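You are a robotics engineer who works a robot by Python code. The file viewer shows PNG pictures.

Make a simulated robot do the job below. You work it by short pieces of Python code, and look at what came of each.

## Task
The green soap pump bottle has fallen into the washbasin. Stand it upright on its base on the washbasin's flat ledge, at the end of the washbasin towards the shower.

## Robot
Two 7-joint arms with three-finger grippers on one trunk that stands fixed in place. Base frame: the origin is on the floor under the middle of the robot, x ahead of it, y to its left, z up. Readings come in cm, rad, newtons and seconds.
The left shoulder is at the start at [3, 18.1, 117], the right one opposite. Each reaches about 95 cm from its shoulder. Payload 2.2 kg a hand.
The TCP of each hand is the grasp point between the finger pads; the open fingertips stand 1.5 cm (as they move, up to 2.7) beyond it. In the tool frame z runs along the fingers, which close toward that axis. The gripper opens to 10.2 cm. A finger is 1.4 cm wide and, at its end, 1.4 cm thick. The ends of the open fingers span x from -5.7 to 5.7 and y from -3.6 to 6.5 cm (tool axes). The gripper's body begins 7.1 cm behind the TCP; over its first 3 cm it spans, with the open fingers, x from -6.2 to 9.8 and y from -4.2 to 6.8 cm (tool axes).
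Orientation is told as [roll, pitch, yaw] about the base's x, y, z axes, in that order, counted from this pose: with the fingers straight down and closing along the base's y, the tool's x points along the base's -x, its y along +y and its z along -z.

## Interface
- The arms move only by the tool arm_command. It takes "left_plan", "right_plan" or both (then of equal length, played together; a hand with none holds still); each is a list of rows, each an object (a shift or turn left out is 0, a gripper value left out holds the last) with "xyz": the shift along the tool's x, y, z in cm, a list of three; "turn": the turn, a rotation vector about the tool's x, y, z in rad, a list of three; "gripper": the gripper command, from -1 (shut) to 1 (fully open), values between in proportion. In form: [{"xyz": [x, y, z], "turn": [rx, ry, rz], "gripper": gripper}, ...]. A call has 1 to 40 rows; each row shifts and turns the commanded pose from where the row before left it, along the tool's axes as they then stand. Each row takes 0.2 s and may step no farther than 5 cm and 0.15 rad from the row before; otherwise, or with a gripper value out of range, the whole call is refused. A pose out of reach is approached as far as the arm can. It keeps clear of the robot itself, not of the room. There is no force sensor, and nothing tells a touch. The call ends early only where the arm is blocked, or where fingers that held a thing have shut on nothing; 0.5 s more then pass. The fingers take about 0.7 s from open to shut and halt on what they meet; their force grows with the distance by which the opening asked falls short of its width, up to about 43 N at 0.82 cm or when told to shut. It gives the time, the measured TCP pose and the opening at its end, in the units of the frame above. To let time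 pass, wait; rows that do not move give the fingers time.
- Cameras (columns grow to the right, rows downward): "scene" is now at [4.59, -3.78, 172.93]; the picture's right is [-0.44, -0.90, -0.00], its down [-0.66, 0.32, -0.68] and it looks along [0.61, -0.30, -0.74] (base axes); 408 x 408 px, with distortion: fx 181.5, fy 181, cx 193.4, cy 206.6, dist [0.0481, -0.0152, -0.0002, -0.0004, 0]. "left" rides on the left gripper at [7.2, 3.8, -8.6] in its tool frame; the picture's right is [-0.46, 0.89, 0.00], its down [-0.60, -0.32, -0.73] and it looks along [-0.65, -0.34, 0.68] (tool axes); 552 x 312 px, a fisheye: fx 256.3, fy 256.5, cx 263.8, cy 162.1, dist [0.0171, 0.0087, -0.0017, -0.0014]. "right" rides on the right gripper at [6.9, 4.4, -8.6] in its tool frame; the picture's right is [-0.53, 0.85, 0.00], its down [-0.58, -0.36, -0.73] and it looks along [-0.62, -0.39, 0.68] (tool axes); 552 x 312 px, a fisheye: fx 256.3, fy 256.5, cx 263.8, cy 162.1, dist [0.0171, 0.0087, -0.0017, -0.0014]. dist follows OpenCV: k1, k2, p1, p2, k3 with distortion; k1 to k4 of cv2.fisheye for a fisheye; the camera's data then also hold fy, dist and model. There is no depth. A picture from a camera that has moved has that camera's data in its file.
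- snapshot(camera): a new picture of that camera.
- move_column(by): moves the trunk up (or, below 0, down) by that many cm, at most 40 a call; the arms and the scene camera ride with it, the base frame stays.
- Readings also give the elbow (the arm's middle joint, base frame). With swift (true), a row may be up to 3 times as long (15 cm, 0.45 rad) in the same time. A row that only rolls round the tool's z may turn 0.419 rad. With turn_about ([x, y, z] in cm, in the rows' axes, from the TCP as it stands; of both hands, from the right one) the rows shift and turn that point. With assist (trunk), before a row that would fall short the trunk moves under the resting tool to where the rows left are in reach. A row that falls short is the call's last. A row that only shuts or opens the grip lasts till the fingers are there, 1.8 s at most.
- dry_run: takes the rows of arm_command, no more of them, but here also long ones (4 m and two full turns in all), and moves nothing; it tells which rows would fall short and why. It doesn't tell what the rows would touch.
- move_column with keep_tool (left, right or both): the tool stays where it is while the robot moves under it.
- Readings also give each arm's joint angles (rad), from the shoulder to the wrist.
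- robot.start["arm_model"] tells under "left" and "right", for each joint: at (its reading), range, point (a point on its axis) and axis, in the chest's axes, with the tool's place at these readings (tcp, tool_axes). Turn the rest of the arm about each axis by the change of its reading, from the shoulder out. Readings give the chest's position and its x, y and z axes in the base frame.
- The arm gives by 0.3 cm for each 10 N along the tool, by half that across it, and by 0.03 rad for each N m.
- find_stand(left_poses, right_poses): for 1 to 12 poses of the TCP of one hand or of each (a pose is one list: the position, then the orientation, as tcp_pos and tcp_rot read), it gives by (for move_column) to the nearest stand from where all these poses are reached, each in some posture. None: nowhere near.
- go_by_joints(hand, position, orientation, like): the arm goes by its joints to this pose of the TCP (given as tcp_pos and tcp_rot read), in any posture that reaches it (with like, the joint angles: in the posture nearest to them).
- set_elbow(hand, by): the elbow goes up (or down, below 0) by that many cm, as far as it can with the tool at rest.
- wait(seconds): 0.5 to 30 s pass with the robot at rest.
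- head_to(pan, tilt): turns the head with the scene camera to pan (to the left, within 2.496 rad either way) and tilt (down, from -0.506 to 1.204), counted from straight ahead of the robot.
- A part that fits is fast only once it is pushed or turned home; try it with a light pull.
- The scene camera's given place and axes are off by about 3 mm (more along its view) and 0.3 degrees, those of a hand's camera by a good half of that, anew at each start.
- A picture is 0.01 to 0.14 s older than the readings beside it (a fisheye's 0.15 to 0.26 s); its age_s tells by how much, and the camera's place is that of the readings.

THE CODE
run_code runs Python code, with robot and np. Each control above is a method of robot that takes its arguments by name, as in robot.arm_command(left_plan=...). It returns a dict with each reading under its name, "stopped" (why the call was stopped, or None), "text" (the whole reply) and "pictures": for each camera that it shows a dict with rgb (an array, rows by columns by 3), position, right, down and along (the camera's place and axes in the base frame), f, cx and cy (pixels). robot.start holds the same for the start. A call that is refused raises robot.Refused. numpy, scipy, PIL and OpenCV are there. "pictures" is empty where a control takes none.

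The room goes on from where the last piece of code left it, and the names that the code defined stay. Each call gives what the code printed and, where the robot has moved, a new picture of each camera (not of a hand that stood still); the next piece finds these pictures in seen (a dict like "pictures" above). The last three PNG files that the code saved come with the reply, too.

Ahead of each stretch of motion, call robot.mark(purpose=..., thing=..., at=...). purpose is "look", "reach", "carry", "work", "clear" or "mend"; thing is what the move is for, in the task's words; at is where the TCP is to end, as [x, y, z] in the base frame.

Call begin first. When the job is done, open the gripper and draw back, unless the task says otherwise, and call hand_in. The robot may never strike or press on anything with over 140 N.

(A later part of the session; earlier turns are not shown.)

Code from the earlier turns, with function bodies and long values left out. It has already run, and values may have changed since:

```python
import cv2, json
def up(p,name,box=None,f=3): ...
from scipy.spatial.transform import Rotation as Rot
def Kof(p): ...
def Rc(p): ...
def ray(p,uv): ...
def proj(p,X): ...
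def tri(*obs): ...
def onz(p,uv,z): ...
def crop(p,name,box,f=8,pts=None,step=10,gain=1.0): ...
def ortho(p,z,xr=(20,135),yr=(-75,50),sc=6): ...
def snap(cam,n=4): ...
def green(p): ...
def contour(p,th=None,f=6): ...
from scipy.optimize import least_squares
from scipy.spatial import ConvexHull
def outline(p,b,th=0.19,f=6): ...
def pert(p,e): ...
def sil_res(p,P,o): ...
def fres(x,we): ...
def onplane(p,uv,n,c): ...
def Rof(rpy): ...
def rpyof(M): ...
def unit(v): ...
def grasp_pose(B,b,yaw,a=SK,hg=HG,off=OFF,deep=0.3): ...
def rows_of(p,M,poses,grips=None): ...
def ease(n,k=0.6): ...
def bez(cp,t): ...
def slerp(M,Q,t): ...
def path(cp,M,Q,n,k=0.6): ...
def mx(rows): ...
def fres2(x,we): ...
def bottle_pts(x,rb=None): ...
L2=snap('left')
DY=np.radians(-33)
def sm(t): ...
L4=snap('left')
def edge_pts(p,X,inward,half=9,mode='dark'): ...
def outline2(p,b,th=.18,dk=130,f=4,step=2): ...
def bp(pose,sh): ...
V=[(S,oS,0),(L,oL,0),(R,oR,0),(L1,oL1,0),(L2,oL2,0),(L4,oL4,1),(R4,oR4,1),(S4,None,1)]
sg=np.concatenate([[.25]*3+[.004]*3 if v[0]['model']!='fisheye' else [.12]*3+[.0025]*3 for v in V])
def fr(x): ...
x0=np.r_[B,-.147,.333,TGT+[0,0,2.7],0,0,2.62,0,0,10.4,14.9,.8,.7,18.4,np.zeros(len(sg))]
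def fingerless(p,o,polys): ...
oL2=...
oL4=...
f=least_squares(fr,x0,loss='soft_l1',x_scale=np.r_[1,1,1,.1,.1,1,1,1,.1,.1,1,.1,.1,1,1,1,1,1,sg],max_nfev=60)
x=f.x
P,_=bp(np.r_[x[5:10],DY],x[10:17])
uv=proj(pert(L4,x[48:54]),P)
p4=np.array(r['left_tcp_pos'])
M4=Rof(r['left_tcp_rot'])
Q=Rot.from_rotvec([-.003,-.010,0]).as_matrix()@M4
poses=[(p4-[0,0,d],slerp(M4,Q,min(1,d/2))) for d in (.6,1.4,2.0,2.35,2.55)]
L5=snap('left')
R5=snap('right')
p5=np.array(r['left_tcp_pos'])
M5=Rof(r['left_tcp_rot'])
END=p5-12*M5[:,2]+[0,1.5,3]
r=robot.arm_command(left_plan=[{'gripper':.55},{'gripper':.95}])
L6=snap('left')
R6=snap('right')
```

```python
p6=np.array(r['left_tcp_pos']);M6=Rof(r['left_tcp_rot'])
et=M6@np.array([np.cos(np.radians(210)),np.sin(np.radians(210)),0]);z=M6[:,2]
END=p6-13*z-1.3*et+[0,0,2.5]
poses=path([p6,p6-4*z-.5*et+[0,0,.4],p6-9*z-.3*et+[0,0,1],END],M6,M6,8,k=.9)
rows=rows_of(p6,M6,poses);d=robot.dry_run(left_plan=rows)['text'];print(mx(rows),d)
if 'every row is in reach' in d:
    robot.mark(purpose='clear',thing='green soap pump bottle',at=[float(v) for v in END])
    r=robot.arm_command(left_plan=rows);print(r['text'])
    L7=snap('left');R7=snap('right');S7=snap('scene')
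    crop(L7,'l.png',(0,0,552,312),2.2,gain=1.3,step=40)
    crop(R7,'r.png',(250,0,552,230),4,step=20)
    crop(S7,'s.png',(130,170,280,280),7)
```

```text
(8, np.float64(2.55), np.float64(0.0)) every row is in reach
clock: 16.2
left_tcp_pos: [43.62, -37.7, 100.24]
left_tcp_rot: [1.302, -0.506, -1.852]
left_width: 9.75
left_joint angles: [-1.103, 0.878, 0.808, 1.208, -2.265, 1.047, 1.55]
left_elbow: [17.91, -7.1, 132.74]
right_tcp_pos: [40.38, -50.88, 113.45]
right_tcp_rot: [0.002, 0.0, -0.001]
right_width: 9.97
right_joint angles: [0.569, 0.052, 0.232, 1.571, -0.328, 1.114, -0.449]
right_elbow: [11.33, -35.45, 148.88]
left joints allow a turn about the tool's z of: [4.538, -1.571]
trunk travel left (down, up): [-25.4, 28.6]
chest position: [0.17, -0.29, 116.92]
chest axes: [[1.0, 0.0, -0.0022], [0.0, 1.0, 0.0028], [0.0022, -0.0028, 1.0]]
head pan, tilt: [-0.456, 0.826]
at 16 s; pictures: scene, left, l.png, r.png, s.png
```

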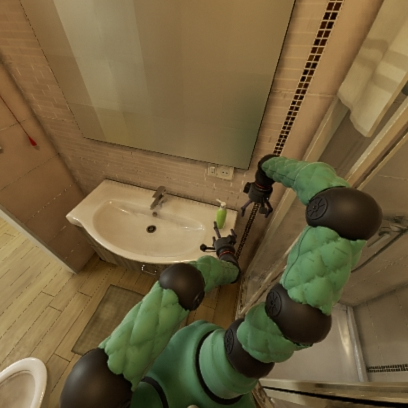

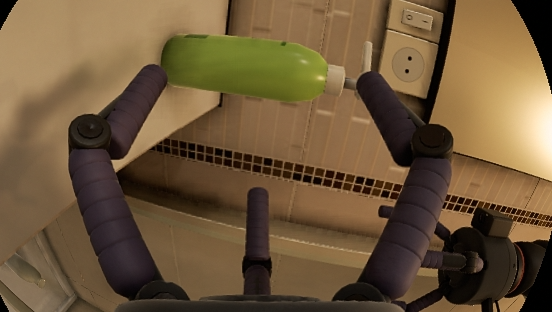

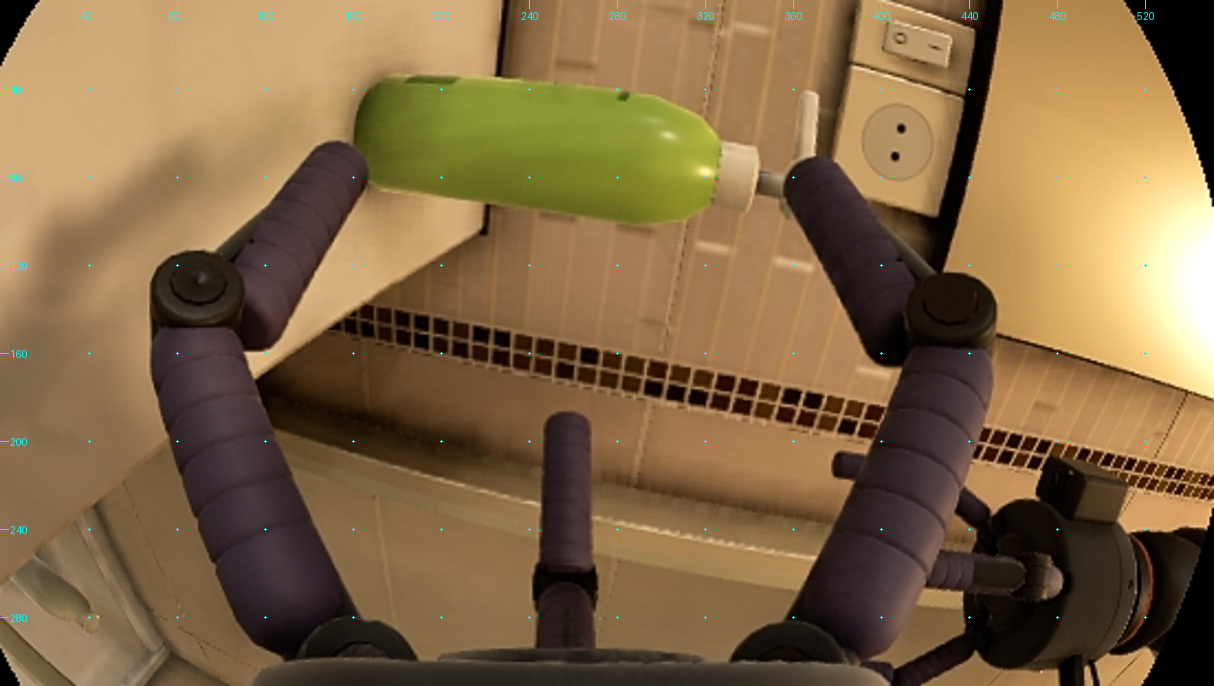

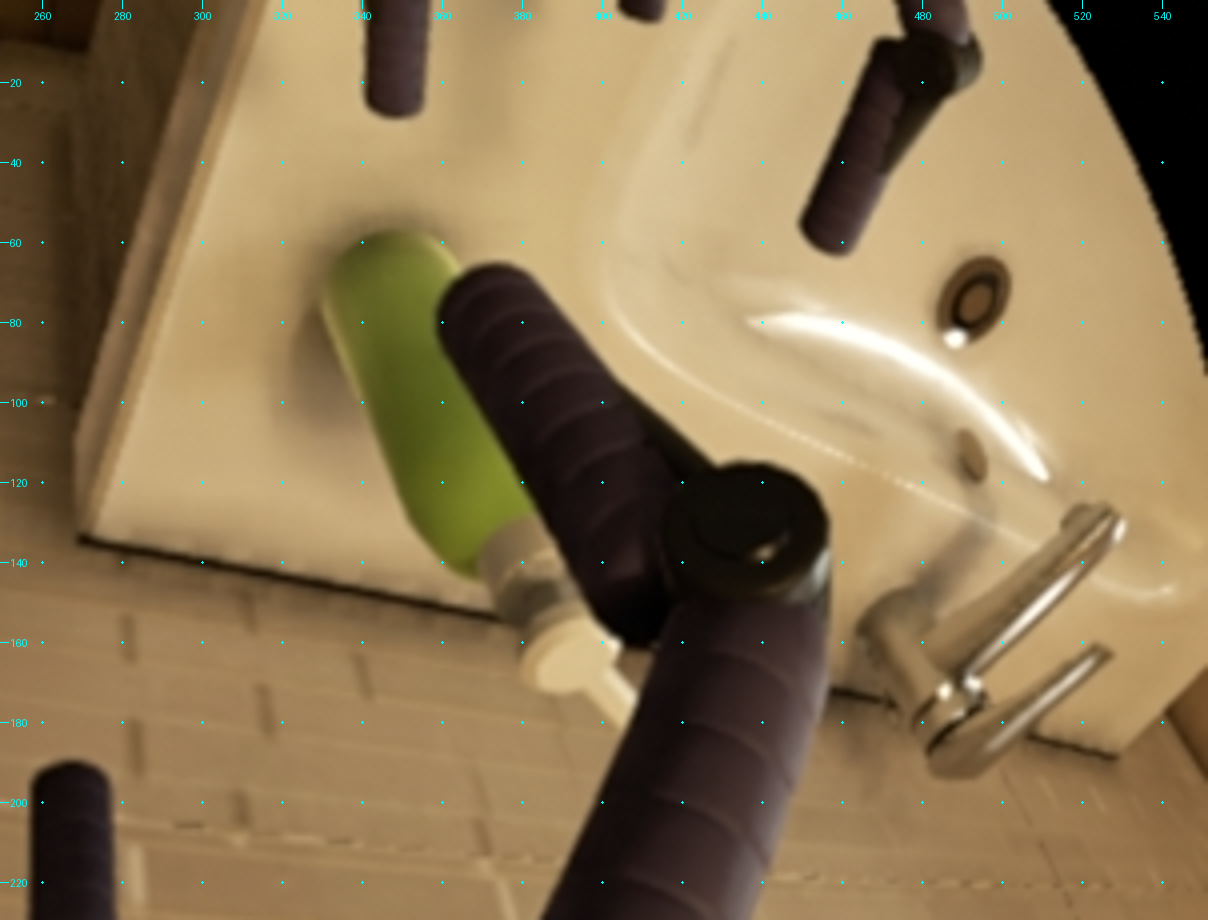

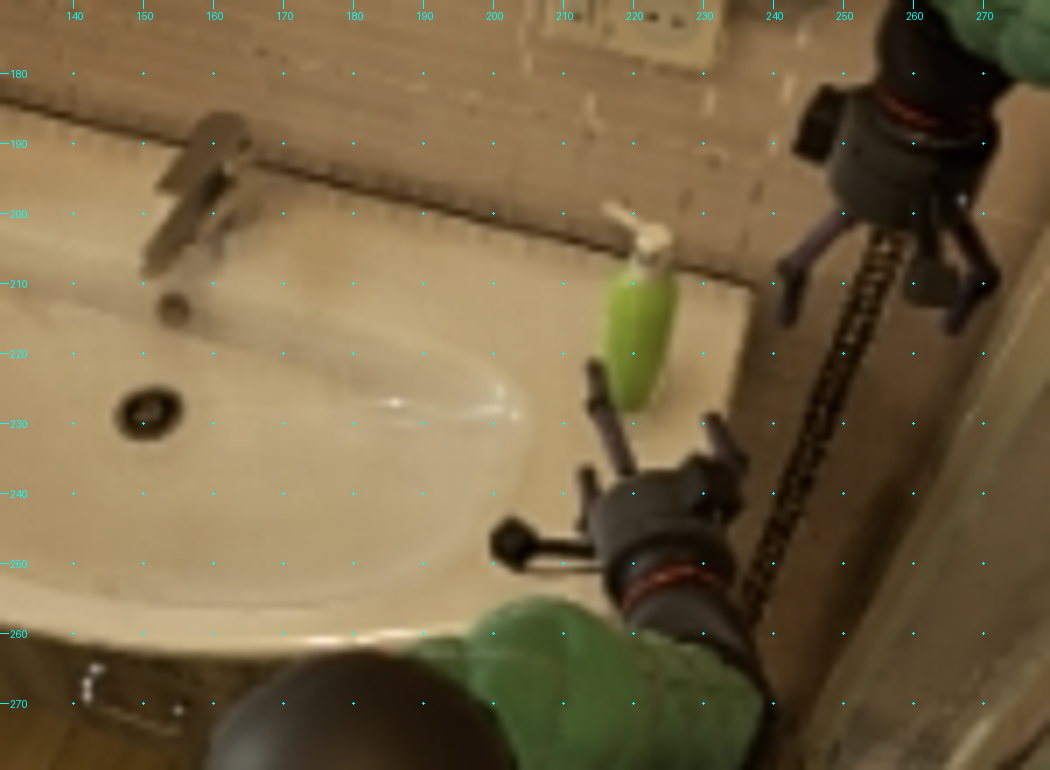

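Request:
hand_in()

```text
Handed in.
```

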